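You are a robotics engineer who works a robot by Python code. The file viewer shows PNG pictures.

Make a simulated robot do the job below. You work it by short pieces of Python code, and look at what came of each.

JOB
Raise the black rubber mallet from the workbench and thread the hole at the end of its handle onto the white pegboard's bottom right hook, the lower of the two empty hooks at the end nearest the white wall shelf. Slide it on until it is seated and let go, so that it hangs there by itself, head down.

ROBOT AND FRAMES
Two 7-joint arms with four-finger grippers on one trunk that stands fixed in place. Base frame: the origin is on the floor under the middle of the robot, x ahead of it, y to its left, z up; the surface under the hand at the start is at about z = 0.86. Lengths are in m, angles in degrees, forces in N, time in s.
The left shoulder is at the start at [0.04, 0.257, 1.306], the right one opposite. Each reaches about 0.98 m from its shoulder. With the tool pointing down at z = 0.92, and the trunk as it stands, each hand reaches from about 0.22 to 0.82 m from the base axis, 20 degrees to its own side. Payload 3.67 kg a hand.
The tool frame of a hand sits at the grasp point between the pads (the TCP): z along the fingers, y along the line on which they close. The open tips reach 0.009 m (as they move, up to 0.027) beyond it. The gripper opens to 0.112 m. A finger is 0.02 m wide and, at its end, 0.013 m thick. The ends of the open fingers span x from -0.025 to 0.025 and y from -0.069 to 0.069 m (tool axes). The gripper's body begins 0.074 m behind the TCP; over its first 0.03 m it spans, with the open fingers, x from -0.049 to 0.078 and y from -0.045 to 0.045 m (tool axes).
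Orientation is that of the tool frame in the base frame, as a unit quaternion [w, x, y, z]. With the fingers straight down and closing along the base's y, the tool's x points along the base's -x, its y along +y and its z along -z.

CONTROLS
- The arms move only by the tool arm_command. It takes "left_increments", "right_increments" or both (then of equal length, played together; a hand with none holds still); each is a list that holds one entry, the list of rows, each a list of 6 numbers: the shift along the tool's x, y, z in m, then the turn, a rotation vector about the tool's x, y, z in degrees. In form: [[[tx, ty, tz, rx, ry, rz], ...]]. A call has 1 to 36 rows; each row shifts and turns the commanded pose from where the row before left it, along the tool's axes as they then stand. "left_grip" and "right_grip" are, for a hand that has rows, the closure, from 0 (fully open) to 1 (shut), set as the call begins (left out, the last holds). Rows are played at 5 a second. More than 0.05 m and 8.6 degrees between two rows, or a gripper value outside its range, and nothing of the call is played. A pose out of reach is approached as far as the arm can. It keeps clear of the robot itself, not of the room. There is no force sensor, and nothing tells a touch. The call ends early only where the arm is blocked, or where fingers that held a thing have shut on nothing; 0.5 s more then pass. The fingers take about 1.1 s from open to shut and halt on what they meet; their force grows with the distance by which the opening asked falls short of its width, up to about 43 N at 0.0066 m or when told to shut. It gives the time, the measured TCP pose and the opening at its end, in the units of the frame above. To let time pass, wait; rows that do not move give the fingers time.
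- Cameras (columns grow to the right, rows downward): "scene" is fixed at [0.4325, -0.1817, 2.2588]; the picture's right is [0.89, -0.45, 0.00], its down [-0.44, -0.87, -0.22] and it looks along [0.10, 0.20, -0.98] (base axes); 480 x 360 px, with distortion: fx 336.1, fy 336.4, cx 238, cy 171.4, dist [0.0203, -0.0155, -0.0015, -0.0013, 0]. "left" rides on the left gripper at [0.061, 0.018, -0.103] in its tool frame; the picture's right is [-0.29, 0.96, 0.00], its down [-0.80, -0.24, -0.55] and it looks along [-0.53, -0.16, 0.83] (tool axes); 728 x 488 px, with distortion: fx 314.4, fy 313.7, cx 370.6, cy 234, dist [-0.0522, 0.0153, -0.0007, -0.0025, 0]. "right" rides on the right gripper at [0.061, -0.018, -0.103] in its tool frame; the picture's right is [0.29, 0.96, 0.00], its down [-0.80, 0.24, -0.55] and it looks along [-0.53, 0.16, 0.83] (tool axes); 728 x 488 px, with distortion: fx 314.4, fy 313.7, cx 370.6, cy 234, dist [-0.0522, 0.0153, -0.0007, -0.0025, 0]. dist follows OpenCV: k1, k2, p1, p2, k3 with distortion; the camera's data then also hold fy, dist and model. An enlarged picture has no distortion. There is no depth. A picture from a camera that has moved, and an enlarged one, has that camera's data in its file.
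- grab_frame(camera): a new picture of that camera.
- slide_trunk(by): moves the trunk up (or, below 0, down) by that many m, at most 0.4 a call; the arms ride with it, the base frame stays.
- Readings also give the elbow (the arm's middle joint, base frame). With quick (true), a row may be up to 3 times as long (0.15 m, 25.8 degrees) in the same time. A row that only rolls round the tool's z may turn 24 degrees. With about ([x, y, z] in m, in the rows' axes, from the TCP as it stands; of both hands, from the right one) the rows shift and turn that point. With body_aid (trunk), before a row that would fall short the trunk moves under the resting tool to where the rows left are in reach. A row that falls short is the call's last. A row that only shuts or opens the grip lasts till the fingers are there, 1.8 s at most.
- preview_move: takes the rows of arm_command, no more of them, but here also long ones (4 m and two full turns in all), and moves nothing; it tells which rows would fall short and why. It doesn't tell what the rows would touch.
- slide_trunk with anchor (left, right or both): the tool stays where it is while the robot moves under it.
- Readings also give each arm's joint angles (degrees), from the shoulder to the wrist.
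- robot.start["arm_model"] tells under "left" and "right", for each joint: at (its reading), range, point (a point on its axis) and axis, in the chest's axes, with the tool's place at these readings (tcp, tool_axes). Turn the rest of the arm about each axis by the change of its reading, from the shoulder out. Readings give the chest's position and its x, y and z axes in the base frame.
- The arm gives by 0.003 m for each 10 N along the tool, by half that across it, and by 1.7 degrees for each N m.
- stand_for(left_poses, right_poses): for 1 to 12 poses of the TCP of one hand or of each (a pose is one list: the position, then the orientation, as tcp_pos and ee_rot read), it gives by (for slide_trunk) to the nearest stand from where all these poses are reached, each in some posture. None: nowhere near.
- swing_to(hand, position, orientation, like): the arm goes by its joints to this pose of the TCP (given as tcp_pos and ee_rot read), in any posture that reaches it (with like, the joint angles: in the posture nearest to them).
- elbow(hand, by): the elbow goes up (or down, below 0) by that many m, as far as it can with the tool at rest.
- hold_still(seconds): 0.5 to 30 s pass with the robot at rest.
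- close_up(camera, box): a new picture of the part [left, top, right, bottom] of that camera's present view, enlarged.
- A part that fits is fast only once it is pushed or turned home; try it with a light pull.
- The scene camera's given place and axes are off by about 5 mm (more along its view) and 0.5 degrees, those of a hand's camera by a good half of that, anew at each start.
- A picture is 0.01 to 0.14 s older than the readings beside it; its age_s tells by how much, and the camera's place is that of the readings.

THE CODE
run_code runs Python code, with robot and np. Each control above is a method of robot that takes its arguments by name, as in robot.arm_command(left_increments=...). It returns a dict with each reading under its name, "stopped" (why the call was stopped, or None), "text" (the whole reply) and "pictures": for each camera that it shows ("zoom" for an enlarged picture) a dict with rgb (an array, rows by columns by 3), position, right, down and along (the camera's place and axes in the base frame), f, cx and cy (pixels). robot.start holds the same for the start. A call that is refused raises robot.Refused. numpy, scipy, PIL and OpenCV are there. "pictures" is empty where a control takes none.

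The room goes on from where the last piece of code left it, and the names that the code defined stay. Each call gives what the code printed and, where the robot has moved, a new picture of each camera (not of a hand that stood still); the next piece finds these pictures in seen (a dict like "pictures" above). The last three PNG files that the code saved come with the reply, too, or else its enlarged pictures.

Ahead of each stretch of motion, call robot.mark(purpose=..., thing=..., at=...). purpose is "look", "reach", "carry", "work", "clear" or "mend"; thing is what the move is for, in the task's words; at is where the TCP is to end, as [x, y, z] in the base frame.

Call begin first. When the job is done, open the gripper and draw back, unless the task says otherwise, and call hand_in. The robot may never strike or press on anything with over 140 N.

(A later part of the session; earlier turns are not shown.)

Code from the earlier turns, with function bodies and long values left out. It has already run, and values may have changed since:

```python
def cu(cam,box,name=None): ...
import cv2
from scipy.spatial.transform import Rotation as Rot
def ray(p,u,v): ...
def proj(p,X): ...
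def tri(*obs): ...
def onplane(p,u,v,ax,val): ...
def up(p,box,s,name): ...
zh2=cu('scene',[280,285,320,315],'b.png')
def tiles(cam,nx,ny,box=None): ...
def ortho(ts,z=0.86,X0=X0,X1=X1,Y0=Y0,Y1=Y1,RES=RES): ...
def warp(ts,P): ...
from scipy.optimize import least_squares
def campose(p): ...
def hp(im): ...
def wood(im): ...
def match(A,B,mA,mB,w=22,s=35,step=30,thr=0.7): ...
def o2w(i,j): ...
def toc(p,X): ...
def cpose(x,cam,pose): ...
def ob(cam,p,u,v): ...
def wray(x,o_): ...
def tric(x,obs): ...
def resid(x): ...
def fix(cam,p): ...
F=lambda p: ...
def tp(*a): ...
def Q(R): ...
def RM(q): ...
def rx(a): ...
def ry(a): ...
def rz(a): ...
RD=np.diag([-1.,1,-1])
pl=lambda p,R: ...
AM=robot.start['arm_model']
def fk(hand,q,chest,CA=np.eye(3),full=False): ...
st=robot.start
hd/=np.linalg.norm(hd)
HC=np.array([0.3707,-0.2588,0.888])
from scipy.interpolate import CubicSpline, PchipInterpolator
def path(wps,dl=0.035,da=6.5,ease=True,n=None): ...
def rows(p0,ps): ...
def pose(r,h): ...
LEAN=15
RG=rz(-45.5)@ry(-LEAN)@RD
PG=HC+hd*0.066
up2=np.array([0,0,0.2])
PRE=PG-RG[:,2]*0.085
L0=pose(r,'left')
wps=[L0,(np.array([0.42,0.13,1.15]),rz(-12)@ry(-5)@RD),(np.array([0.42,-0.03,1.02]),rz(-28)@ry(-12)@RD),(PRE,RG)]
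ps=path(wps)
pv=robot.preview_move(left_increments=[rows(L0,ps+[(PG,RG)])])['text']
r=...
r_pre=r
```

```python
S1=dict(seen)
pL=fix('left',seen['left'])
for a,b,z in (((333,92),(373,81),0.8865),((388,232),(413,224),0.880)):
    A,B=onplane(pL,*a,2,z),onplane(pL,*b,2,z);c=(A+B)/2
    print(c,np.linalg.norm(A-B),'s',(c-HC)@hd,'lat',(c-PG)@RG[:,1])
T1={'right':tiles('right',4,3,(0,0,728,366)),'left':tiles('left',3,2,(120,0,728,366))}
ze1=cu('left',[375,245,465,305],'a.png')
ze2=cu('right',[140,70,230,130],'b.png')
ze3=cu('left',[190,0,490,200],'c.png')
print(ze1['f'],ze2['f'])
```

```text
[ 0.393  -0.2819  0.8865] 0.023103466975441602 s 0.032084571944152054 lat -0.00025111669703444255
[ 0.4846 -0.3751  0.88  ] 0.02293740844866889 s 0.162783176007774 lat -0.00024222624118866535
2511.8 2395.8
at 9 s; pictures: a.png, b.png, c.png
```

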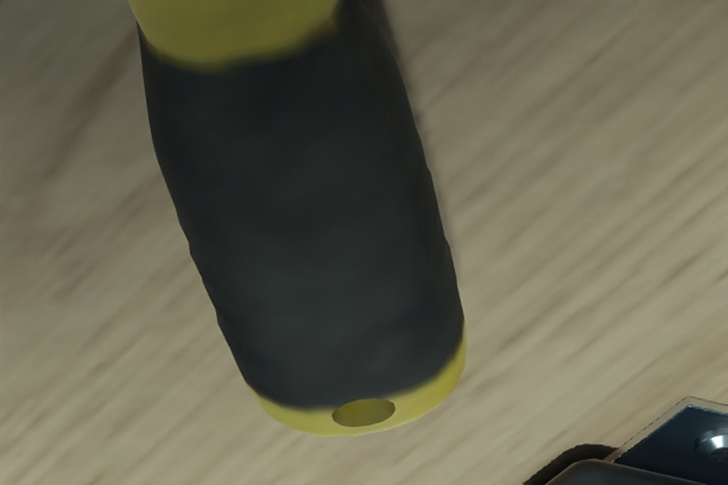

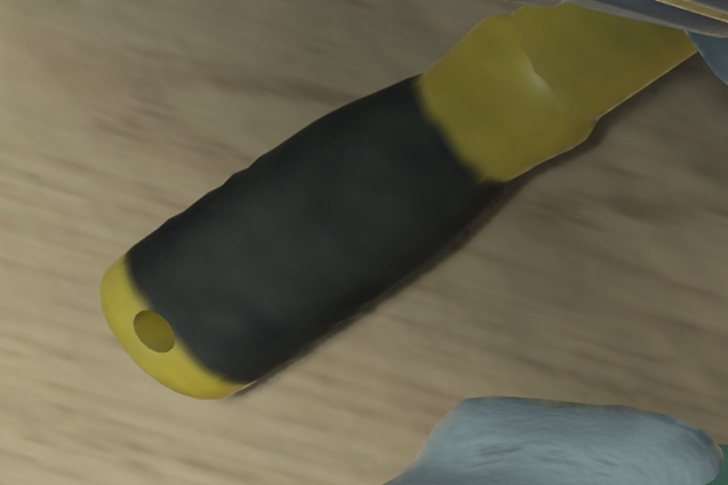

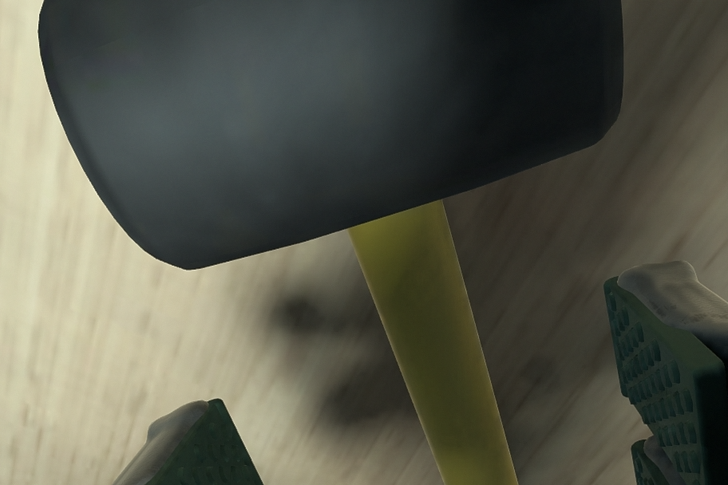

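```python
print(tp(('left',ze1,363.5,413),('right',ze2,154,331),('scene',zh2,239.5,214.5)))
L0=pose(r,'left')
robot.mark(purpose='reach',thing='black rubber mallet',at=PG.tolist())
r=robot.arm_command(left_increments=[rows(L0,path([L0,(PG,RG)],dl=0.02))]);print(r['left_tcp_pos'],r['left_ee_rot'],r['stopped'])
if r['stopped'] is None:
    r=robot.arm_command(left_increments=[[[0]*6]],left_grip=1.0);print(r['text'])
r_g=r
```

```text
(array([ 0.5635, -0.4571,  0.8853]), array([0.0007, 0.0004, 0.0011]))
[0.4162, -0.3059, 0.8968] [0.121, 0.383, 0.914, -0.053] None
clock: 11.3
left_tcp_pos: [0.4173, -0.3078, 0.8984]
left_ee_rot: [0.121, 0.383, 0.914, -0.052]
left_gripper_width: 0.0226
left_joint angles: [118.8, -19.6, -111.6, 80.1, -67.1, 56.2, -132.6]
left_elbow: [0.3268, 0.1083, 1.2535]
right_tcp_pos: [0.4122, -0.1236, 1.3428]
right_ee_rot: [-0.001, -0.001, 1.0, 0.001]
right_gripper_width: 0.1118
right_joint angles: [148.3, 31.4, -99.6, 83.8, -41.0, 115.1, -120.5]
right_elbow: [0.2114, -0.4123, 1.3756]
left joints allow a turn about the tool's z of: [40.0, -10.0]
trunk travel left (down, up): [-0.227, 0.287]
chest position: [0.0037, -0.0017, 1.1068]
chest axes: [[1.0, 0.0, -0.0037], [0.0, 1.0, 0.0018], [0.0037, -0.0018, 1.0]]
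at 11 s; pictures: scene, left
```

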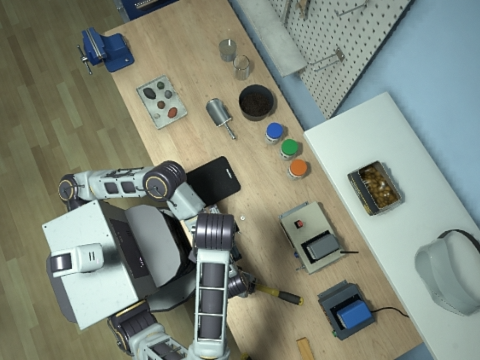

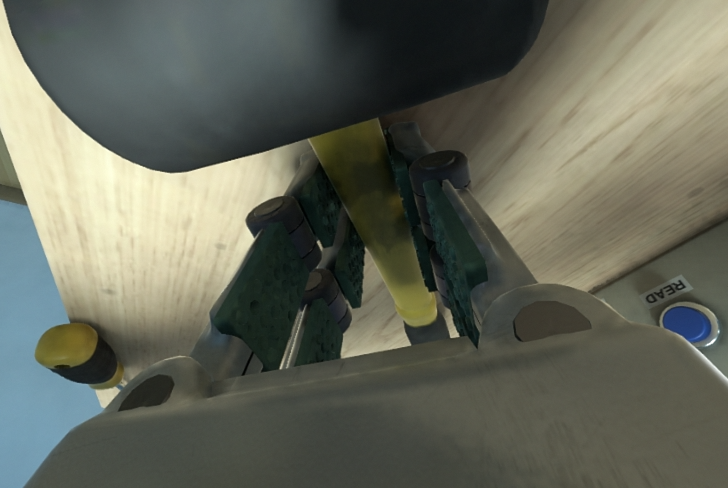

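```python
gL0=seen['left']
zg1=cu('right',[140,70,230,130],'a.png');zg2=cu('scene',[280,285,320,315],'b.png');zg3=cu('left',[370,285,460,345],'c.png')
pG,RGm=pose(r,'left')
tilt=3.1
RMal=rz(-45.55)@ry(tilt)   # mallet frame: x toward hole, z up (hole axis)
Htop=np.array([0.5637,-0.4569,0.8852])
MT=RGm.T@RMal; HT=RGm.T@(Htop-RMal[:,2]*0.012-pG)
print(HT,MT)
def tcp_for(hole,a,yaw=0,roll=0):
    Rm=rz(yaw)@ry(-a)@rx(roll);R=Rm@MT.T;return np.array(hole)-R@HT,R
TIP=np.array([0.8348,0.154,1.4371])
tdir=ry(-25)[:,2]
L0=pose(r,'left')
for dz in (0,0.1,0.2):
    d=np.array([0,0,dz])
    W=[L0,(PG+[-0.005,0.015,0.07],RG),(np.array([0.42,-0.05,1.02]),rz(-28)@ry(-18)@RD),(np.array([0.50,0.13,1.12]),rz(-5)@ry(-30)@RD),tcp_for(TIP+tdir*0.05+[-0.03,0,0]-d,25)]
    ps=path(W)
    more=[tcp_for(np.array(h)-d,a) for h,a in ((TIP,25),([0.8425,0.154,1.421],55),([0.86,0.154,1.42],86),([0.90,0.154,1.416],89))]
    print(dz,len(ps),robot.preview_move(left_increments=[rows(L0,ps+more)])['text'])
for m in more: print(m[0]+d,m[1][:,2])
```

```text
[-0.1945 -0.0001  0.0787] [[-0.9498 -0.0016 -0.313 ]
 [-0.0009  1.     -0.0024]
 [ 0.313  -0.002  -0.9498]]
0 27 left hand would fall short: row 30, 31 (row 30: joint 3, 5 at its end (1 is at the shoulder); short by 0.038 m and 10.0 degrees; another posture of the arm reaches the last pose; with body_aid the robot looks for a place from which the rows are in reach)
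0.1 24 left hand would fall short: row 27, 28 (row 27: joint 5 at its end (1 is at the shoulder); short by 0.07 m and 17.0 degrees; another posture of the arm reaches the last pose; with body_aid the robot looks for a place from which the rows are in reach)
0.2 22 left hand would fall short: row 25, 26 (row 25: joint 3, 5 at its end (1 is at the shoulder); short by 0.097 m and 24.0 degrees; another posture of the arm reaches the last pose; with body_aid the robot looks for a place from which the rows are in reach)
[0.6392 0.1539 1.3612] [ 0.685  -0.002  -0.7285]
[0.711  0.1539 1.2575] [ 0.9575 -0.002  -0.2884]
[0.8315 0.1539 1.2121] [ 0.9693 -0.002   0.246 ]
[0.8825 0.1539 1.2069] [ 0.9551 -0.002   0.2964]
at 11 s; pictures: scene, a.png, b.png, c.png
```

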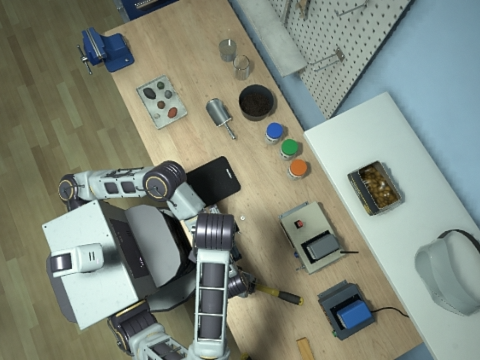

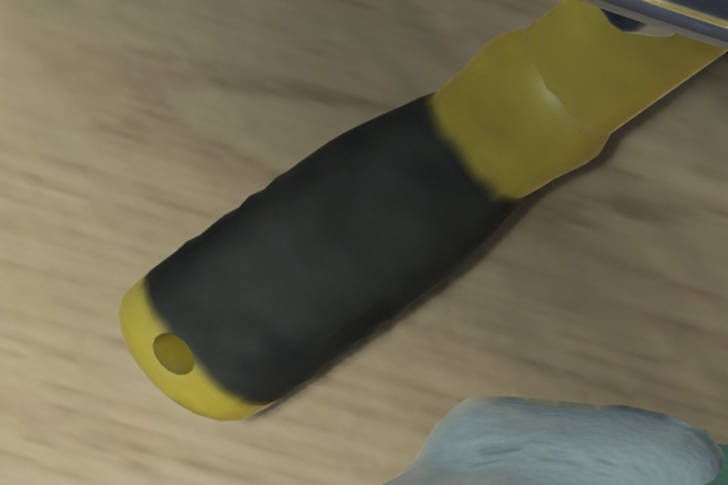

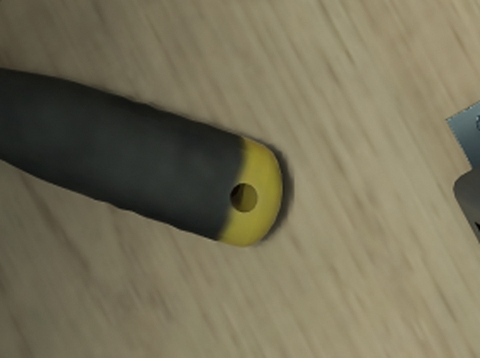

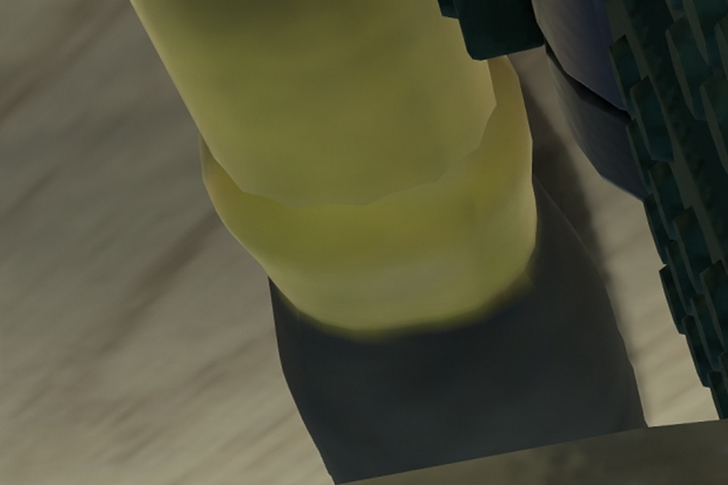

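```python
Ht,e=tp(('right',zg1,173.5,353.5),('scene',zg2,244,197.5));print(Ht,e,tp(('right',ze2,154,331),('scene',zh2,239.5,214.5)))
def ik(hand,P,R,chest,q0,elz=None,w=1e-4):
    lo,hi=np.array(AM[hand]['range']).T
    def f(q):
        p,Rr,pts=fk(hand,q,chest,full=True)
        out=[p+[0.005,0,-0.002]-P,0.3*Rot.from_matrix(Rr@R.T).as_rotvec(),w*np.radians(q-q0)]
        if elz is not None: out.append([0.05*(pts[3][2]-elz)])
        return np.concatenate(out)
    s=least_squares(f,np.clip(q0,lo+.1,hi-.1),bounds=(lo,hi))
    return s.x,np.linalg.norm(s.fun[:6]),fk(hand,s.x,chest,full=True)[2][3]
seq=[(TIP+tdir*0.06+[-0.04,0,0],25),(TIP,25),([0.8425,0.154,1.421],40),([0.8425,0.154,1.421],55),([0.8425,0.154,1.421],70),([0.86,0.154,1.42],86),([0.90,0.154,1.416],89)]
for cz in (1.106,1.306):
  for de in (0.2,0.05,-0.1):
    print('chest',cz,'elbow',de);q=np.array([100,40,-80,80,90,-70,0.])
    for h,a in seq:
        q,e,el=ik('left',*tcp_for(h,a),np.array([0.004,0,cz]),q,cz+de);print('  ',a,np.round(q),round(e,4),np.round(el,2))
```

```text
[ 0.5674 -0.4528  0.8861] [0.0008 0.0008] (array([ 0.5637, -0.4567,  0.8859]), array([0.0007, 0.0007]))
chest 1.106 elbow 0.2
   25 [ 127.   32.  -69.   81.   82. -106.   48.] 0.0 [0.28 0.42 1.31]
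   25 [129.  33. -84.  80.  86. -93.  47.] 0.0 [0.28 0.42 1.31]
   40 [ 135.   41. -103.   97.   77.  -70.   60.] 0.0 [0.25 0.46 1.31]
   55 [ 137.   41. -116.  104.   55.  -56.   79.] 0.0 [0.24 0.47 1.31]
   70 [ 135.   36. -127.  103.   26.  -52.  105.] 0.0 [0.26 0.44 1.31]
   86 [ 131.   22. -141.   89.    1.  -54.  135.] 0.0 [0.31 0.37 1.31]
   89 [ 126.   14. -147.   75.   -1.  -51.  145.] 0.0 [0.33 0.32 1.29]
chest 1.106 elbow 0.05
   25 [ 116.   27.  -53.   81.   69. -115.   45.] 0.0004 [0.32 0.39 1.27]
   25 [ 102.   21.  -42.   80.   52. -115.   38.] 0.0002 [0.36 0.36 1.2 ]
   40 [ 95.  33. -52.  97.  49. -96.  47.] 0.0 [0.34 0.43 1.16]
   55 [ 98.  43. -69. 104.  39. -76.  59.] 0.0 [0.31 0.47 1.16]
   70 [ 99.  44. -84. 103.  18. -61.  76.] 0.0 [0.31 0.48 1.16]
   86 [100.  37. -97.  89. -10. -52. 102.] 0.0 [0.33 0.44 1.16]
   89 [ 100.   30. -100.   75.  -17.  -47.  111.] 0.0 [0.35 0.41 1.16]
chest 1.106 elbow -0.1
   25 [ 116.   27.  -53.   81.   69. -115.   45.] 0.0009 [0.32 0.39 1.27]
   25 [ 102.   21.  -42.   80.   52. -115.   38.] 0.0007 [0.36 0.36 1.2 ]
   40 [  71.  -12.   -4.   97.  -12. -111.    3.] 0.0001 [0.38 0.18 1.03]
   55 [ 68.  20. -30. 104.  14. -89.  32.] 0.0 [0.36 0.36 1.01]
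   70 [ 67.  31. -43. 103.   6. -67.  49.] 0.0 [0.34 0.42 1.01]
   86 [ 68.  30. -52.  89. -18. -46.  70.] 0.0 [0.34 0.41 1.01]
   89 [ 69.  23. -51.  75. -28. -37.  76.] 0.0 [0.36 0.37 1.01]
chest 1.306 elbow 0.2
   25 [ 141.   47. -107.  112.   91.  -77.   64.] 0.0 [0.21 0.49 1.51]
   25 [ 138.   42. -116.  106.   87.  -67.   64.] 0.0 [0.24 0.47 1.51]
   40 [ 138.   40. -129.  114.   60.  -54.   86.] 0.0 [0.24 0.47 1.51]
   55 [ 135.   34. -139.  114.   29.  -52.  115.] 0.0 [0.27 0.43 1.51]
   70 [ 128.   24. -147.  106.    6.  -61.  138.] 0.0 [0.32 0.38 1.49]
   86 [ 113.   17. -147.   85.  -10.  -68.  148.] 0.0002 [0.36 0.34 1.42]
   89 [ 106.   12. -147.   69.  -12.  -64.  152.] 0.0004 [0.38 0.31 1.38]
chest 1.306 elbow 0.05
   25 [  96.   42.  -57.  112.   67. -105.   59.] 0.0 [0.32 0.47 1.36]
   25 [ 98.  43. -68. 106.  65. -93.  58.] 0.0 [0.31 0.48 1.36]
   40 [100.  49. -86. 114.  47. -74.  70.] 0.0 [0.29 0.5  1.36]
   55 [ 102.   49. -102.  114.   23.  -64.   88.] 0.0 [0.29 0.5  1.36]
   70 [ 103.   42. -114.  106.   -3.  -61.  109.] 0.0 [0.32 0.47 1.36]
   86 [ 102.   28. -128.   85.  -20.  -65.  134.] 0.0 [0.36 0.4  1.36]
   89 [ 102.   17. -138.   69.  -18.  -63.  146.] 0.0 [0.38 0.34 1.36]
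chest 1.306 elbow -0.1
   25 [  84.   34.  -42.  112.   56. -115.   53.] 0.0004 [0.34 0.43 1.3 ]
   25 [  68.   22.  -31.  106.   34. -115.   38.] 0.0 [0.36 0.37 1.21]
   40 [ 65.  38. -47. 114.  31. -90.  51.] 0.0 [0.31 0.45 1.21]
   55 [ 65.  44. -60. 114.  14. -71.  64.] 0.0 [0.29 0.48 1.21]
   70 [ 66.  44. -72. 106. -10. -59.  82.] 0.0 [0.3  0.48 1.21]
   86 [ 70.  35. -82.  85. -39. -52. 109.] 0.0 [0.33 0.43 1.21]
   89 [ 71.  28. -83.  69. -47. -48. 118.] 0.0 [0.35 0.39 1.21]
at 11 s; pictures: none, as the robot has not moved
```

```python
Htop=Ht; dd=Ht-PG; yaw=np.degrees(np.arctan2(dd[1],dd[0]));print(yaw)
RMal=rz(yaw)@ry(tilt);MT=RGm.T@RMal; HT=RGm.T@(Htop-RMal[:,2]*0.012-pG);print(HT)
def sim(q0,q1,chest):
    p0=fk('left',q0,chest)[0];p1=fk('left',q1,chest)[0];u=(p1-p0)/np.linalg.norm(p1-p0)
    for t in np.linspace(0,1,9):
        q=q0+(q1-q0)*t;p,R,pts=fk('left',q,chest,full=True)
        print('  ',np.round(p,2),'dev',round(np.linalg.norm(np.cross(p-p0,u)),2),'hole',np.round(p+R@HT,2),'z',np.round(R[:,2],2),'y',np.round(R[:,1],2),'wr',np.round(pts[5],2))
for cz,A in ((1.256,(np.array([0.42,0.05,1.17]),rz(-35)@ry(-30)@RD)),(1.256,(np.array([0.45,0.10,1.17]),rz(-35)@ry(-42)@RD)),(1.256,(np.array([0.42,-0.10,1.15]),rz(-45)@ry(-30)@RD))):
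    chest=np.array([0.004,0,cz])
    qa,e,el=ik('left',*A,chest,np.array(r_pre['left_joint angles']));print(np.round(qa),e,el)
    B=tcp_for(TIP+[-0.10,0,0.03],25)
    qb,e,el=ik('left',*B,chest,np.array([120,45,-80,105,80,-95,58.]),cz+0.15);print(np.round(qb),e,el)
    sim(qa,qb,chest)
```

```text
-44.32046590779252
[-0.1945  0.0054  0.0777]
[ 138.   47. -115.  137.  -84.   57. -125.] 8.824329921851767e-08 [0.2251 0.4942 1.4406]
[125.  49. -84. 114.  85. -92.  63.] 1.7002157219992445e-08 [0.2458 0.5012 1.406 ]
   [0.42 0.05 1.17] dev 0.0 hole [ 0.59 -0.06  1.2 ] z [ 0.41 -0.29 -0.87] y [ 0.57  0.82 -0.  ] wr [0.32 0.11 1.36]
   [ 0.38 -0.03  1.22] dev 0.1 hole [ 0.58 -0.07  1.2 ] z [ 0.19 -0.65 -0.74] y [ 0.12  0.76 -0.64] wr [0.33 0.11 1.39]
   [ 0.37 -0.09  1.32] dev 0.2 hole [ 0.54 -0.1   1.2 ] z [ 0.11 -0.9  -0.42] y [-0.51  0.31 -0.8 ] wr [0.34 0.11 1.41]
   [ 0.4  -0.1   1.42] dev 0.26 hole [ 0.47 -0.16  1.23] z [ 0.22 -0.97 -0.05] y [-0.92 -0.19 -0.33] wr [0.35 0.11 1.43]
   [ 0.46 -0.07  1.5 ] dev 0.26 hole [ 0.44 -0.21  1.35] z [ 0.47 -0.86  0.21] y [-0.83 -0.35  0.44] wr [0.36 0.12 1.46]
   [ 0.53 -0.01  1.53] dev 0.21 hole [ 0.48 -0.21  1.51] z [ 0.76 -0.61  0.23] y [-0.33 -0.06  0.94] wr [0.37 0.12 1.48]
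   [0.58 0.05 1.51] dev 0.14 hole [ 0.6  -0.13  1.61] z [ 0.94 -0.34  0.01] y [0.16 0.45 0.88] wr [0.37 0.13 1.51]
   [0.58 0.11 1.45] dev 0.07 hole [0.71 0.01 1.59] z [ 0.92 -0.13 -0.36] y [0.29 0.86 0.42] wr [0.38 0.14 1.53]
   [0.53 0.15 1.39] dev 0.0 hole [0.73 0.15 1.47] z [ 0.68 -0.01 -0.73] y [0.02 1.   0.01] wr [0.38 0.15 1.55]
[ 134.   63. -118.  143. -101.   52. -129.] 1.1419547451019067e-07 [0.1811 0.5577 1.3748]
[125.  49. -84. 114.  85. -92.  63.] 1.7002157219992445e-08 [0.2458 0.5012 1.406 ]
   [0.45 0.1  1.17] dev 0.0 hole [ 0.61 -0.01  1.24] z [ 0.55 -0.38 -0.74] y [ 0.57  0.82 -0.  ] wr [0.32 0.18 1.34]
   [0.41 0.02 1.22] dev 0.1 hole [ 0.62 -0.01  1.25] z [ 0.34 -0.71 -0.62] y [ 0.21  0.7  -0.69] wr [0.34 0.18 1.36]
   [ 0.41 -0.03  1.32] dev 0.18 hole [ 0.6  -0.03  1.23] z [ 0.25 -0.92 -0.31] y [-0.39  0.19 -0.9 ] wr [0.35 0.17 1.39]
   [ 0.43 -0.04  1.42] dev 0.21 hole [ 0.54 -0.09  1.25] z [ 0.33 -0.94  0.04] y [-0.84 -0.32 -0.44] wr [0.36 0.17 1.41]
   [ 0.49 -0.01  1.5 ] dev 0.2 hole [ 0.5  -0.16  1.35] z [ 0.55 -0.79  0.28] y [-0.82 -0.45  0.36] wr [0.37 0.16 1.44]
   [0.55 0.04 1.53] dev 0.14 hole [ 0.52 -0.16  1.5 ] z [ 0.8  -0.53  0.28] y [-0.39 -0.1   0.92] wr [0.37 0.16 1.47]
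   [0.59 0.1  1.51] dev 0.08 hole [ 0.62 -0.09  1.6 ] z [ 0.96 -0.27  0.04] y [0.09 0.45 0.89] wr [0.38 0.16 1.5 ]
   [0.59 0.13 1.45] dev 0.04 hole [0.71 0.04 1.58] z [ 0.93 -0.1  -0.35] y [0.25 0.87 0.43] wr [0.38 0.15 1.53]
   [0.53 0.15 1.39] dev 0.0 hole [0.73 0.15 1.47] z [ 0.68 -0.01 -0.73] y [0.02 1.   0.01] wr [0.38 0.15 1.55]
[ 136.   20. -114.  123.  -81.   45. -123.] 6.98537817943815e-08 [0.2854 0.3464 1.4938]
[125.  49. -84. 114.  85. -92.  63.] 1.7002157219992445e-08 [0.2458 0.5012 1.406 ]
   [ 0.42 -0.1   1.15] dev 0.0 hole [ 0.57 -0.24  1.18] z [ 0.35 -0.35 -0.87] y [ 0.71  0.71 -0.  ] wr [ 0.34 -0.02  1.34]
   [ 0.37 -0.16  1.21] dev 0.1 hole [ 0.57 -0.23  1.19] z [ 0.11 -0.68 -0.73] y [ 0.2   0.73 -0.65] wr [ 0.34 -0.01  1.37]
   [ 0.36 -0.2   1.31] dev 0.2 hole [ 0.53 -0.22  1.19] z [ 0.05 -0.91 -0.4 ] y [-0.5   0.33 -0.8 ] wr [ 0.35 -0.    1.4 ]
   [ 0.4  -0.2   1.42] dev 0.27 hole [ 0.47 -0.26  1.23] z [ 0.19 -0.98 -0.05] y [-0.93 -0.17 -0.31] wr [0.36 0.02 1.43]
   [ 0.47 -0.15  1.5 ] dev 0.29 hole [ 0.44 -0.29  1.35] z [ 0.47 -0.86  0.19] y [-0.82 -0.35  0.46] wr [0.37 0.04 1.46]
   [ 0.54 -0.07  1.53] dev 0.26 hole [ 0.49 -0.28  1.5 ] z [ 0.76 -0.62  0.19] y [-0.3  -0.08  0.95] wr [0.37 0.06 1.48]
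   [0.59 0.01 1.5 ] dev 0.18 hole [ 0.6  -0.17  1.6 ] z [ 0.94 -0.34 -0.03] y [0.19 0.43 0.88] wr [0.38 0.09 1.51]
   [0.58 0.09 1.45] dev 0.1 hole [ 0.71 -0.01  1.58] z [ 0.91 -0.13 -0.38] y [0.3  0.85 0.43] wr [0.38 0.12 1.53]
   [0.53 0.15 1.39] dev 0.0 hole [0.73 0.15 1.47] z [ 0.68 -0.01 -0.73] y [0.02 1.   0.01] wr [0.38 0.15 1.55]
at 11 s; pictures: none, as the robot has not moved
```

```python
for cz in (0.95,1.0,1.05,1.106):
    print('chest',cz);q=np.array([150,10,-110,60,-70,70,-130.])
    for h,a in seq:
        q,e,el=ik('left',*tcp_for(h,a),np.array([0.004,0,cz]),q,cz+0.3);print('  ',a,np.round(q),round(e,4),np.round(el,2))
```

```text
chest 0.95
   25 [ 148.    9.  -86.   32.  -87.  105. -157.] 0.0 [0.23 0.28 1.25]
   25 [ 150.   10. -114.   38.  -63.   91. -157.] 0.0 [0.22 0.29 1.25]
   40 [ 157.   24. -124.   71.  -71.   64. -140.] 0.0 [0.19 0.37 1.25]
   55 [ 159.   25. -134.   85.  -90.   44. -120.] 0.0 [0.18 0.39 1.25]
   70 [ 157.   21. -143.   90. -126.   34.  -83.] 0.0 [0.19 0.37 1.25]
   86 [ 145.   15. -147.   80. -163.   39.  -49.] 0.0 [0.26 0.33 1.22]
   89 [ 137.   10. -147.   66. -164.   36.  -48.] 0.0092 [0.3  0.3  1.19]
chest 1.0
   25 [ 152.   20. -101.   54.  -72.   96. -147.] 0.0 [0.2  0.35 1.3 ]
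   25 [ 153.   18. -117.   56.  -62.   84. -149.] 0.0 [0.21 0.34 1.3 ]
   40 [ 159.   26. -129.   81.  -72.   58. -134.] 0.0 [0.17 0.39 1.3 ]
   55 [ 160.   26. -138.   93.  -97.   41. -110.] 0.0 [0.17 0.39 1.3 ]
   70 [ 157.   20. -147.   95. -135.   35.  -71.] 0.0 [0.19 0.36 1.3 ]
   86 [ 143.   15. -147.   83. -164.   44.  -48.] 0.0095 [0.27 0.33 1.26]
   89 [ 135.   10. -147.   69. -164.   41.  -47.] 0.0213 [0.31 0.3  1.23]
chest 1.05
   25 [ 157.   26. -111.   69.  -66.   88. -142.] 0.0 [0.18 0.38 1.35]
   25 [ 156.   23. -123.   69.  -61.   77. -144.] 0.0 [0.19 0.37 1.35]
   40 [ 161.   27. -134.   89.  -75.   53. -128.] 0.0 [0.17 0.39 1.35]
   55 [ 160.   26. -142.   99. -105.   38. -100.] 0.0 [0.17 0.39 1.35]
   70 [ 154.   21. -147.   99. -144.   39.  -63.] 0.0 [0.21 0.37 1.34]
   86 [ 140.   15. -147.   86. -164.   48.  -47.] 0.0217 [0.28 0.33 1.3 ]
   89 [ 132.   10. -147.   72. -164.   45.  -46.] 0.033 [0.32 0.3  1.27]
chest 1.106
   25 [ 161.   29. -120.   81.  -63.   80. -138.] 0.0 [0.16 0.4  1.41]
   25 [ 159.   25. -129.   80.  -60.   69. -140.] 0.0 [0.18 0.38 1.41]
   40 [ 162.   27. -138.   97.  -80.   47. -121.] 0.0 [0.16 0.4  1.41]
   55 [ 160.   24. -146.  104. -115.   36.  -87.] 0.0 [0.18 0.38 1.41]
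   70 [ 150.   23. -147.  103. -153.   44.  -57.] 0.0 [0.23 0.38 1.38]
   86 [ 136.   14. -147.   87. -164.   53.  -46.] 0.0351 [0.3  0.32 1.34]
   89 [ 129.    9. -147.   73. -164.   50.  -45.] 0.0457 [0.33 0.29 1.31]
at 11 s; pictures: none, as the robot has not moved
```

```python
L0=pose(r,'left')
for cz in (0.91,0.93,0.95,0.98):
  for yw in (0,3,6):
    d=np.array([0,0,cz-1.106])
    W=[L0,(PG+[-0.005,0.015,0.07],RG),(np.array([0.42,-0.05,1.02]),rz(-28)@ry(-18)@RD),(np.array([0.50,0.13,1.12]),rz(-5)@ry(-30)@RD),tcp_for(TIP+tdir*0.025+[-0.05,0,0]-d,28,yw)]
    ps=path(W,n=14,ease=False)
    more=[tcp_for(np.array(h)-d,a,yw) for h,a in ((TIP+tdir*0.02,28),(TIP,28),([0.8425,0.154,1.421],40),([0.8425,0.154,1.421],55),([0.8425,0.154,1.421],70),([0.85,0.154,1.42],80),([0.86,0.154,1.42],86),([0.88,0.154,1.42],86),([0.90,0.154,1.416],86),([0.90,0.154,1.416],89))]
    print(cz,yw,len(ps),robot.preview_move(left_increments=[rows(L0,ps+more)])['text'][:170])
```

```text
0.91 0 14 every row is in reach
0.91 3 14 left hand would fall short: row 15 (row 15: the arm is stretched; short by 0.006 m and 0.0 degrees; another posture of the arm reaches the last pose; with body_aid the ro
0.91 6 14 left hand would fall short: row 15 (row 15: the arm is stretched; short by 0.014 m and 0.0 degrees; another posture of the arm reaches the last pose; with body_aid the ro
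0.93 0 14 left hand would fall short: row 24 (row 24: joint 5 at its end (1 is at the shoulder); short by 0.007 m and 2.0 degrees; another posture of the arm reaches the last pose;
0.93 3 14 every row is in reach
0.93 6 14 every row is in reach
0.95 0 14 left hand would fall short: row 24 (row 24: joint 3, 5 at its end (1 is at the shoulder); short by 0.011 m and 3.0 degrees; another posture of the arm reaches the last po
0.95 3 14 every row is in reach
0.95 6 14 every row is in reach
0.98 0 14 left hand would fall short: row 21, 22, 23, 24 (row 21: joint 3, 5 at its end (1 is at the shoulder); short by 0.008 m and 2.0 degrees; another posture of the arm reaches
0.98 3 14 left hand would fall short: row 24 (row 24: joint 3, 5 at its end (1 is at the shoulder); short by 0.006 m and 2.0 degrees; another posture of the arm reaches the last po
0.98 6 14 every row is in reach
at 11 s; pictures: scene
```

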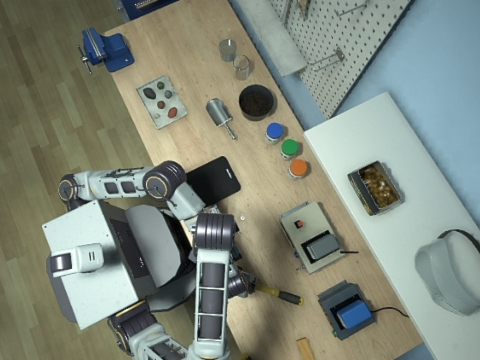

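```python
L0=pose(r,'left')
PL=PG+[-0.005,0.025,0.075]
robot.mark(purpose='carry',thing='black rubber mallet',at=PL.tolist())
r=robot.arm_command(left_increments=[rows(L0,path([L0,(L0[0]+[-0.001,0.003,0.03],RG),(PL,RG)],dl=0.02))]);print(r['text'])
zg4=cu('left',[370,285,460,345],'c.png')
```

```text
clock: 13.0
left_tcp_pos: [0.4124, -0.2799, 0.9688]
left_ee_rot: [0.121, 0.383, 0.914, -0.052]
left_gripper_width: 0.0226
left_joint angles: [123.7, -12.6, -105.9, 85.5, -65.1, 61.4, -133.4]
left_elbow: [0.3238, 0.1492, 1.2887]
right_tcp_pos: [0.4127, -0.1238, 1.3426]
right_ee_rot: [-0.001, -0.001, 1.0, 0.001]
right_gripper_width: 0.1118
right_joint angles: [148.3, 31.5, -99.6, 83.9, -41.0, 115.1, -120.5]
right_elbow: [0.2114, -0.4123, 1.3756]
left joints allow a turn about the tool's z of: [40.0, -80.0]
trunk travel left (down, up): [-0.227, 0.287]
chest position: [0.0043, -0.0017, 1.1067]
chest axes: [[1.0, 0.0, -0.0042], [0.0, 1.0, 0.0018], [0.0042, -0.0018, 1.0]]
at 13 s; pictures: scene, left, c.png
```

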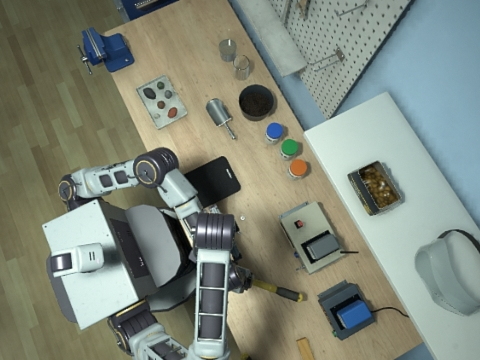

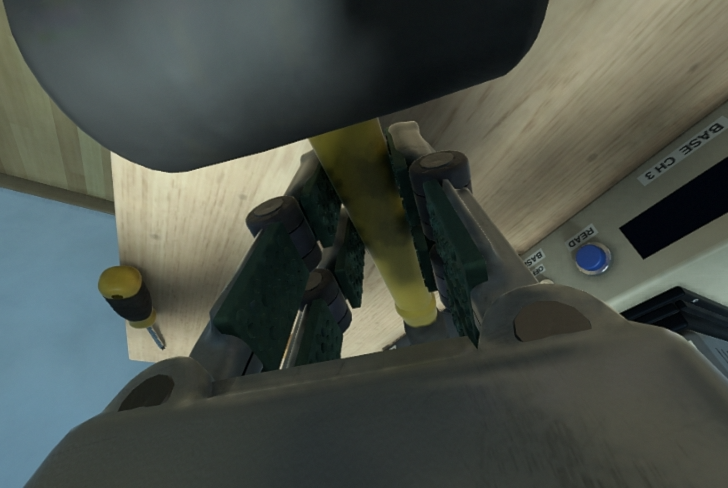

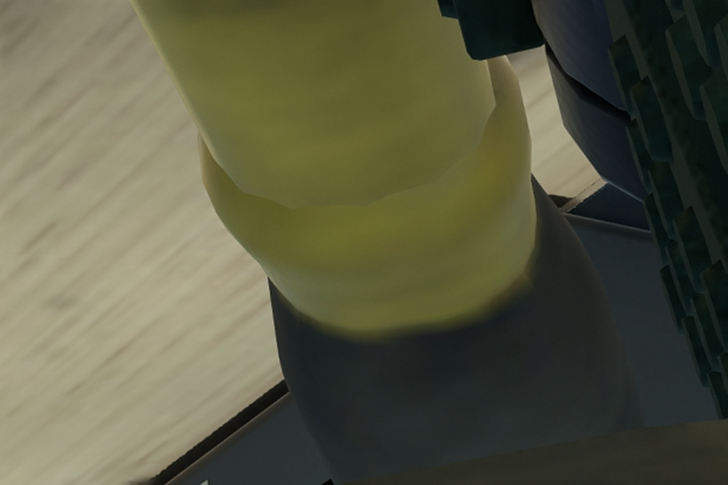

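```python
def look(cam,X,w,name=None):
    p=robot.grab_frame(camera=cam)['pictures'][cam]
    u,v=proj(fix(cam,p),X);W,H=(480,360) if cam=='scene' else (728,488)
    h=w*H/W
    return cu(cam,[int(round(u-w/2)),int(round(v-h/2)),int(round(u+w/2)),int(round(v+h/2))],name)
r_l=r;L0=pose(r,'left');R0=pose(r,'right')
hl=L0[0]+L0[1]@HT
zl_r=look('right',hl,90);zl_s=look('scene',hl,40)
B=tcp_for(TIP+[-0.055,0,0.035],27)
W=[L0,(np.array([0.42,-0.06,1.02]),rz(-28)@ry(-18)@RD),(np.array([0.50,0.13,1.14]),rz(-5)@ry(-30)@RD),B]
psl=path(W,dl=0.033);N=len(psl)
OB=(np.array([0.76,-0.12,1.285]),rz(60)@ry(-85)@RD)
psr=path([R0,OB],da=7.5);print(N,len(psr))
k=9
psr=[R0]*k+psr
M=max(N,len(psr));psl=path(W,n=M);psr=psr+[OB]*(M-len(psr))
for a,b in list(zip(psl,psr))[::3]: print(a[0],a[0]+a[1]@HT,b[0],b[0]-0.22*b[1][:,2])
pv=robot.preview_move(left_increments=[rows(L0,psl)],right_increments=[rows(R0,psr)])['text'];print(M,pv)
if pv.startswith('every'):
    robot.mark(purpose='carry',thing='black rubber mallet',at=B[0].tolist())
    r=robot.arm_command(left_increments=[rows(L0,psl)],right_increments=[rows(R0,psr)]);print(r['text']);print(B[0],np.array(Q(B[1])))
```

```text
25 16
[ 0.4124 -0.2694  0.9698] [ 0.5638 -0.4122  0.9456] [ 0.4127 -0.1238  1.3426] [ 0.4131 -0.1242  1.5626]
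[ 0.4138 -0.1841  0.9837] [ 0.5796 -0.3103  0.9618] [ 0.4127 -0.1238  1.3426] [ 0.4131 -0.1242  1.5626]
[ 0.418  -0.0917  1.0092] [ 0.5997 -0.1946  0.9929] [ 0.4127 -0.1238  1.3426] [ 0.4131 -0.1242  1.5626]
[ 0.4308 -0.0026  1.0419] [ 0.6272 -0.0753  1.0352] [ 0.4209 -0.1237  1.3412] [ 0.4144 -0.1282  1.5611]
[0.462  0.0783 1.0828] [0.6679 0.0406 1.0925] [ 0.4875 -0.123   1.3302] [ 0.4294 -0.1647  1.5382]
[0.5037 0.1317 1.1474] [0.7104 0.12   1.1795] [ 0.5616 -0.1222  1.3179] [ 0.4601 -0.2102  1.4921]
[0.5398 0.1455 1.2353] [0.7422 0.1413 1.2889] [ 0.6358 -0.1214  1.3056] [ 0.5113 -0.2546  1.4288]
[0.5695 0.1518 1.3263] [0.7662 0.1516 1.3983] [ 0.7099 -0.1205  1.2933] [ 0.5862 -0.2916  1.3553]
[0.5876 0.1529 1.3887] [0.7798 0.154  1.4721] [ 0.76  -0.12   1.285] [ 0.6504 -0.3098  1.3042]
25 right hand would fall short: row 21, 22, 23, 24, 25 (row 21: joint 7 at its end (1 is at the shoulder); short by 0.013 m and 4.0 degrees; another posture of the arm reaches the last pose; with body_aid the robot looks for a place from which the rows are in reach)
at 13 s; pictures: scene, 238_zoom.png, 240_zoom.png
```

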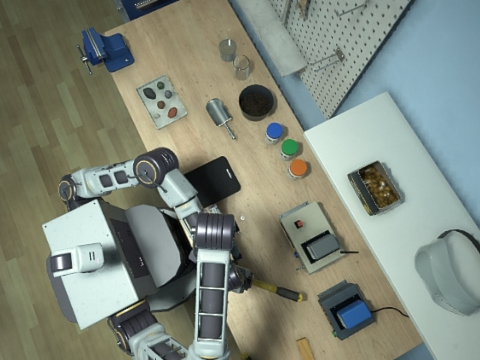

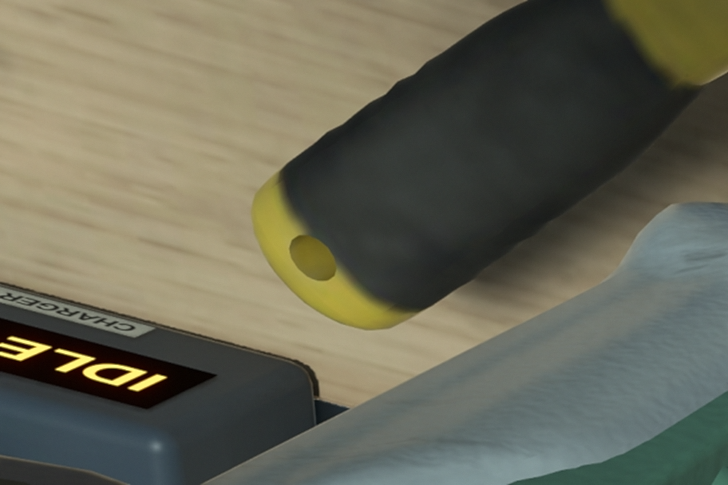

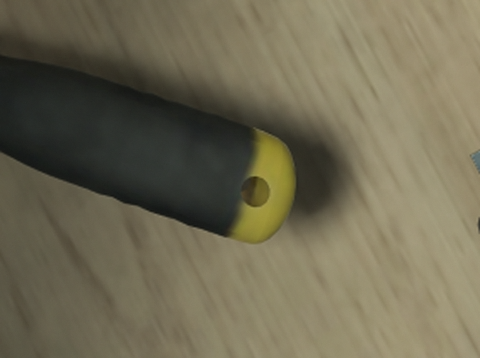

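```python
X,e=tp(('right',zl_r,313,257.5),('scene',zl_s,255.5,191.5));print(X,e,L0[1].T@(X-L0[0]),RGm.T@(Htop-pG))
mask=np.zeros((488,728),np.uint8)
cv2.fillPoly(mask,[np.array([(55,160),(200,115),(240,125),(235,235),(215,300),(285,340),(500,380),(460,290),(510,203),(540,212),(640,290),(600,400),(728,488),(0,488),(120,345),(85,310)])],1)
dist=cv2.distanceTransform(1-mask,cv2.DIST_L2,3)
CR=np.array([[0.29,0.96,0],[-0.8,0.24,-0.55],[-0.53,0.16,0.83]]).T;CP=np.array([0.061,-0.018,-0.103])
ext=np.array([[sx*0.025,sy*0.069,0.009] for sx in(-1,1) for sy in(-1,1)]+[[sx*0.028,sy*0.088,-0.04] for sx in(-1,1) for sy in(-1,1)]+[[x,sy*0.05,z] for x in(-0.055,0.09) for sy in(-1,1) for z in(-0.075,-0.15)]+[[x,y,-0.22] for x,y in((-.07,0),(0,.07),(0,-.07))])
T=np.array([[0.825,0.154,1.46],[0.84,0.154,1.42],[0.92,0.154,1.42],[0.80,0.154,1.41]])
res=[];rng=np.random.default_rng(0)
for i in range(60000):
    c=rng.uniform([0.66,-0.35,1.12],[0.82,-0.08,1.36]);yw,pt,rl=rng.uniform([10,-20,-20],[90,45,90])
    R=rz(yw)@ry(-90-pt)@RD@rz(rl);P=c-R@CP;E=P+ext@R.T
    if E[:,1].max()>0.02 or E[:,0].max()>0.88 or E[:,2].min()<1.12: continue
    if ((E[:,0]>0.68)&(E[:,2]>1.42-(E[:,0]-0.70)*0.826)).any(): continue
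    C=(T-c)@R@CR;u=370+314*C[:,0]/C[:,2];v=234+314*C[:,1]/C[:,2]
    if u.min()<40 or u.max()>690 or v.min()<30 or v.max()>450 or dist[v.astype(int),u.astype(int)].min()<12: continue
    V=c-T[1];d=np.linalg.norm(V);res.append((-V[1]/d-0.4*d,yw,pt,rl,P,R,V/d,d))
res.sort(key=lambda a:-a[0]);print(len(res));n=0;good=[]
for s_,yw,pt,rl,P,R,V,d in res[:300]:
    q,e,el=ik('right',P,R,np.array([0.004,0,0.945]),np.array([130,20,-90,50,-20,70,-140.]),1.13)
    if e<1e-3 and q[6]>-162 and q[5]<105:
        good.append((P,R));print(n,round(s_,3),np.round([yw,pt,rl]),P,V,round(d,2),np.round(q),el);n+=1
        if n>11:break
```

```text
[ 0.5628 -0.4263  0.958 ] [0.0007 0.0007] [-0.1998  0.0046  0.0652] [-0.1982  0.0054  0.0663]
3012
0 0.697 [ 66.  16. -18.] [ 0.711  -0.224   1.3211] [-0.2529 -0.9045 -0.3434] 0.52 [ 135.   43. -121.   62. -146.  -50.  -99.] [ 0.2441 -0.4777  1.1301]
1 0.69 [ 77.   8. -19.] [ 0.7258 -0.1517  1.2851] [-0.2141 -0.876  -0.4322] 0.46 [ 129.   31. -120.   48. -150.  -64.  -95.] [ 0.2952 -0.4158  1.1301]
2 0.689 [ 73.  -6. -19.] [ 0.768  -0.1594  1.2438] [-0.1432 -0.8827 -0.4476] 0.48 [ 126.   22. -130.   31. -155.  -73.  -88.] [ 0.3214 -0.3627  1.1301]
3 0.688 [ 84.  11. -18.] [ 0.7166 -0.1857  1.2831] [-0.1984 -0.884  -0.4233] 0.49 [ 128.   28. -131.   40. -135.  -78.  -96.] [ 0.3036 -0.4015  1.13  ]
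4 0.687 [ 81.   5. -19.] [ 0.7251 -0.1651  1.2725] [-0.1961 -0.8789 -0.4349] 0.48 [ 128.   28. -125.   41. -146.  -73.  -94.] [ 0.3039 -0.4009  1.1301]
5 0.685 [ 49. -12.  61.] [ 0.7707 -0.2592  1.2863] [-0.3347 -0.894  -0.2978] 0.52 [ 128.   36. -102.   43.  -26.   58. -162.] [ 0.2811 -0.4366  1.13  ]
6 0.684 [ 23.  32. -18.] [ 0.7193 -0.2736  1.348 ] [-0.2986 -0.8993 -0.3196] 0.54 [  99.   53.  -62.   88. -164.   13. -127.] [ 0.2677 -0.521   0.9971]
at 13 s; pictures: none, as the robot has not moved
```

```python
res=[]
for i in range(150000):
    c=rng.uniform([0.66,-0.35,1.2],[0.82,-0.08,1.42]);yw,pt,rl=rng.uniform([20,-30,50],[100,45,200])
    R=rz(yw)@ry(-90-pt)@RD@rz(rl);P=c-R@CP;E=P+ext@R.T
    if E[:,1].max()>0.01 or E[:,0].max()>0.88 or E[:,2].min()<1.12: continue
    if ((E[:,0]>0.68)&(E[:,2]>1.425-(E[:,0]-0.70)*0.76)).any(): continue
    C=(T-c)@R@CR;u=370+314*C[:,0]/C[:,2];v=234+314*C[:,1]/C[:,2]
    if u.min()<40 or u.max()>690 or v.min()<30 or v.max()>450 or dist[v.astype(int),u.astype(int)].min()<12: continue
    V=c-T[1];d=np.linalg.norm(V);res.append((-V[1]/d-0.4*d,yw,pt,rl,P,R,V/d,d,u[1],v[1]))
res.sort(key=lambda a:-a[0]);print(len(res));n=0;good=[]
for s_,yw,pt,rl,P,R,V,d,u,v in res[:150]:
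    q,e,el=ik('right',P,R,np.array([0.004,0,0.945]),np.array([130,20,-90,50,-20,70,-140.]),1.13)
    if e<1e-3 and q[6]>-162 and 20<q[5]<105:
        good.append((P,R));print(n,round(s_,3),np.round([yw,pt,rl]),P,V,round(d,2),np.round(q),int(u),int(v));n+=1
        if n>15:break
```

```text
1989
0 0.767 [ 84.  22. 191.] [ 0.7665 -0.1358  1.2832] [-0.2098 -0.9406 -0.2669] 0.43 [ 119.   12. -147.   19.   75.   81.  -68.] 407 74
1 0.766 [ 88.  32. 192.] [ 0.7432 -0.0955  1.3135] [-0.2681 -0.9258 -0.2664] 0.4 [ 125.   13. -147.   35.   87.   78.  -78.] 438 140
2 0.765 [ 99.  29. 200.] [ 0.7117 -0.1384  1.3085] [-0.2412 -0.94   -0.2411] 0.44 [ 121.   13. -147.   25.   85.   92.  -57.] 516 112
3 0.764 [ 63.  20. 197.] [ 0.7833 -0.1618  1.2958] [-0.2475 -0.9431 -0.222 ] 0.45 [ 129.   30. -125.   51.   50.   48.  -76.] 292 75
4 0.763 [ 73.  28. 195.] [ 0.78   -0.1284  1.2928] [-0.2271 -0.933  -0.2792] 0.43 [ 127.   20. -140.   42.   76.   65.  -83.] 349 106
5 0.763 [ 86.  39. 199.] [ 0.746  -0.0705  1.319 ] [-0.2628 -0.9134 -0.3108] 0.38 [ 126.   11. -146.   39.   97.   76.  -78.] 441 161
6 0.762 [ 95.  43. 195.] [ 0.714  -0.1085  1.344 ] [-0.2872 -0.9268 -0.242 ] 0.41 [ 126.   16. -139.   41.   91.   80.  -76.] 487 206
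7 0.759 [ 68.  21. 197.] [ 0.7853 -0.1816  1.2845] [-0.2114 -0.9475 -0.2398] 0.47 [ 128.   26. -137.   44.   61.   60.  -76.] 310 76
8 0.758 [ 81.  30. 194.] [ 0.7362 -0.0659  1.3222] [-0.3349 -0.9075 -0.2534] 0.37 [ 126.   21. -125.   48.   67.   61.  -82.] 429 133
9 0.758 [ 96.  20. 185.] [ 0.7126 -0.1004  1.2996] [-0.3122 -0.9199 -0.2374] 0.41 [ 123.   11. -147.   24.   76.   89.  -72.] 516 94
10 0.757 [ 84.  22. 199.] [ 0.7433 -0.1796  1.2902] [-0.2218 -0.9478 -0.2291] 0.48 [ 126.   20. -147.   33.   73.   82.  -65.] 416 86
11 0.756 [ 97.  24. 188.] [ 0.6987 -0.0675  1.3237] [-0.3615 -0.9068 -0.2169] 0.38 [ 126.   14. -134.   35.   69.   81.  -73.] 532 125
12 0.756 [ 73.  32. 192.] [ 0.7726 -0.0901  1.302 ] [-0.2728 -0.9131 -0.303 ] 0.39 [ 126.   20. -134.   47.   78.   60.  -92.] 362 125
13 0.756 [ 79.  33. 197.] [ 0.744  -0.0393  1.323 ] [-0.34   -0.8955 -0.2872] 0.35 [ 125.   18. -125.   48.   73.   58.  -85.] 424 136
14 0.756 [ 84.  26. 187.] [ 0.7428 -0.0664  1.3049] [-0.322  -0.9054 -0.2767] 0.37 [ 126.   17. -133.   41.   69.   68.  -84.] 436 106
15 0.755 [ 82.  26. 181.] [ 0.7484 -0.1151  1.3098] [-0.3006 -0.9224 -0.2425] 0.42 [ 127.   19. -136.   40.   70.   70.  -89.] 404 125
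at 13 s; pictures: none, as the robot has not moved
```

```python
oR=lambda yw,pt,rl: rz(yw)@ry(-90-pt)@RD@rz(rl)
OB=(np.array([0.772,-0.11,1.298]),oR(68,26,180))
print(np.degrees(Rot.from_matrix(OB[1]@R0[1].T).as_rotvec()))
print(ik('right',*OB,np.array([0.004,0,0.945]),np.array([130,20,-90,50,-20,70,-140.]),1.13))
c=OB[0]+OB[1]@CP;C=(T-c)@OB[1]@CR;print(c,370+314*C[:,0]/C[:,2],234+314*C[:,1]/C[:,2])
psr=[R0]*7+path([R0,OB],da=8.2)
M=len(psr);psl=path(W,n=M)
clear=9
for i,(a,b) in enumerate(zip(psl,psr)):
    E=b[0]+ext@b[1].T;m=E[:,0]>0.68
    cl=(1.435-(E[m,0]-0.70)*0.76-E[m,2]).min() if m.any() else 9;clear=min(clear,cl)
    Lp=np.array([a[0],a[0]+a[1]@HT,a[0]-0.22*a[1][:,2]])
    if i%3==0: print(i,a[0],b[0],b[0]-0.22*b[1][:,2],round(cl,3),round(np.linalg.norm(E[:,None]-Lp,axis=2).min(),3))
pv=robot.preview_move(left_increments=[rows(L0,psl)],right_increments=[rows(R0,psr)])['text'];print(M,pv,clear)
if pv.startswith('every') and clear>0:
    robot.mark(purpose='carry',thing='black rubber mallet',at=B[0].tolist())
    r=robot.arm_command(left_increments=[rows(L0,psl)],right_increments=[rows(R0,psr)]);print(r['text']);print(B[0],np.array(Q(B[1])))
```

```text
[106.9013  72.359  -66.9945]
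(array([ 127.3907,   26.4165, -126.2102,   52.4436,   63.4799,   51.0533, -101.5704]), np.float64(1.1266459569987006e-07), array([ 0.3099, -0.3896,  1.1299]))
[ 0.7106 -0.2139  1.3077] [334.8233 337.8981 393.1685 303.1606] [ 48.2836  89.6476 114.6799  84.1169]
0 [ 0.4124 -0.2702  0.9697] [ 0.4127 -0.1238  1.3426] [ 0.4131 -0.1242  1.5626] 9 0.157
3 [ 0.4136 -0.1917  0.9821] [ 0.4127 -0.1238  1.3426] [ 0.4131 -0.1242  1.5626] 9 0.146
6 [ 0.4171 -0.1064  1.0045] [ 0.4127 -0.1238  1.3426] [ 0.4131 -0.1242  1.5626] 9 0.123
9 [ 0.4256 -0.0235  1.0336] [ 0.4531 -0.1222  1.3376] [ 0.4813 -0.1703  1.5504] 9 0.142
12 [0.4507 0.0536 1.0683] [ 0.5128 -0.12    1.3302] [ 0.5662 -0.2375  1.5083] 9 0.215
15 [0.4863 0.1178 1.1166] [ 0.5725 -0.1177  1.3228] [ 0.6288 -0.293   1.4431] 0.052 0.273
18 [0.5236 0.1401 1.1925] [ 0.6321 -0.1154  1.3154] [ 0.6685 -0.3266  1.365 ] 0.015 0.244
21 [0.5534 0.149  1.2752] [ 0.6918 -0.1131  1.308 ] [ 0.6888 -0.332   1.2864] 0.025 0.254
24 [0.5793 0.1527 1.3596] [ 0.7515 -0.1108  1.3005] [ 0.6965 -0.3079  1.2197] 0.014 0.267
27 every row is in reach -0.01577658168467644
at 13 s; pictures: scene
```

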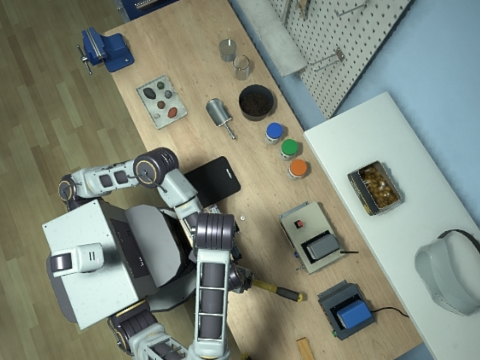

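```python
OB=(np.array([0.768,-0.10,1.278]),oR(70,29,182))
rv=Rot.from_matrix(OB[1]@R0[1].T).as_rotvec()
mid=(np.array([0.53,-0.13,1.295]),Rot.from_rotvec(rv*0.55).as_matrix()@R0[1])
psr=[R0]*9+path([R0,mid,OB],da=8.2)
M=len(psr);psl=path(W,n=M-3);psl=psl+[B]*3
clear=9
for i,(a,b) in enumerate(zip(psl,psr)):
    E=b[0]+ext@b[1].T;m=E[:,0]>0.68
    cl=(1.435-(E[m,0]-0.70)*0.76-E[m,2]).min() if m.any() else 9;clear=min(clear,cl)
    Lp=np.array([a[0],a[0]+a[1]@HT,a[0]-0.22*a[1][:,2]])
    if i%2==0: print(i,a[0],b[0],b[0]-0.22*b[1][:,2],round(cl,3),round(np.linalg.norm(E[:,None]-Lp,axis=2).min(),3))
pv=robot.preview_move(left_increments=[rows(L0,psl)],right_increments=[rows(R0,psr)])['text'];print(M,pv,clear)
if pv.startswith('every') and clear>0:
    robot.mark(purpose='carry',thing='black rubber mallet',at=B[0].tolist())
    r=robot.arm_command(left_increments=[rows(L0,psl)],right_increments=[rows(R0,psr)]);print(r['text']);print(B[0],np.array(Q(B[1])))
```

```text
0 [ 0.4124 -0.2702  0.9697] [ 0.4127 -0.1238  1.3426] [ 0.4131 -0.1242  1.5626] 9 0.157
2 [ 0.413  -0.2206  0.9765] [ 0.4127 -0.1238  1.3426] [ 0.4131 -0.1242  1.5626] 9 0.146
4 [ 0.4146 -0.163   0.9886] [ 0.4127 -0.1238  1.3426] [ 0.4131 -0.1242  1.5626] 9 0.151
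6 [ 0.4171 -0.1064  1.0045] [ 0.4127 -0.1238  1.3426] [ 0.4131 -0.1242  1.5626] 9 0.123
8 [ 0.4209 -0.0507  1.0233] [ 0.4127 -0.1238  1.3426] [ 0.4131 -0.1242  1.5626] 9 0.111
10 [0.4325 0.0031 1.0443] [ 0.4162 -0.1255  1.3365] [ 0.4321 -0.1486  1.5547] 9 0.125
12 [0.4507 0.0536 1.0683] [ 0.4297 -0.1278  1.3255] [ 0.4706 -0.1961  1.5305] 9 0.158
14 [0.4734 0.0991 1.0979] [ 0.4507 -0.1291  1.3154] [ 0.5085 -0.2415  1.4955] 9 0.197
16 [0.4998 0.1299 1.1396] [ 0.4772 -0.1298  1.3066] [ 0.5427 -0.2816  1.4517] 9 0.233
18 [0.5236 0.1401 1.1925] [ 0.5076 -0.13    1.2992] [ 0.5708 -0.314   1.4019] 9 0.264
20 [0.544  0.1467 1.2473] [ 0.5405 -0.1298  1.2934] [ 0.5918 -0.3363  1.3492] 9 0.262
22 [0.5624 0.1507 1.3032] [ 0.5839 -0.1263  1.2882] [ 0.6144 -0.344   1.2962] 9 0.271
24 [0.5793 0.1527 1.3596] [ 0.6386 -0.1193  1.2838] [ 0.641  -0.3361  1.2465] 0.094 0.274
26 [0.5876 0.1529 1.3887] [ 0.7016 -0.1101  1.2803] [ 0.6707 -0.3139  1.2035] 0.069 0.269
28 [0.5876 0.1529 1.3887] [ 0.7572 -0.1016  1.2783] [ 0.697  -0.2867  1.1757] 0.038 0.271
30 every row is in reach 0.03213911430423866
clock: 20.3
left_tcp_pos: [0.5863, 0.1517, 1.3888]
left_ee_rot: [0.383, 0.011, 0.924, 0.003]
left_gripper_width: 0.0226
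left_joint angles: [152.4, 34.6, -108.2, 86.2, -75.3, 82.8, -132.8]
left_elbow: [0.1916, 0.4328, 1.3734]
right_tcp_pos: [0.7675, -0.0983, 1.2799]
right_ee_rot: [-0.504, 0.421, 0.287, 0.698]
right_gripper_width: 0.1118
right_joint angles: [95.1, 38.5, -88.1, 68.2, 37.5, 44.3, -111.5]
right_elbow: [0.335, -0.4472, 1.1365]
left joints allow a turn about the tool's z of: [40.0, -310.0]
right joints allow a turn about the tool's z of: [290.0, -100.0]
trunk travel left (down, up): [-0.227, 0.287]
chest position: [0.0065, -0.0003, 1.1058]
chest axes: [[1.0, 0.0, -0.0052], [0.0, 1.0, 0.0002], [0.0052, -0.0002, 1.0]]
[0.5876 0.1529 1.3887] [0.3846 0.0103 0.923  0.0002]
at 20 s; pictures: scene, right, left
```

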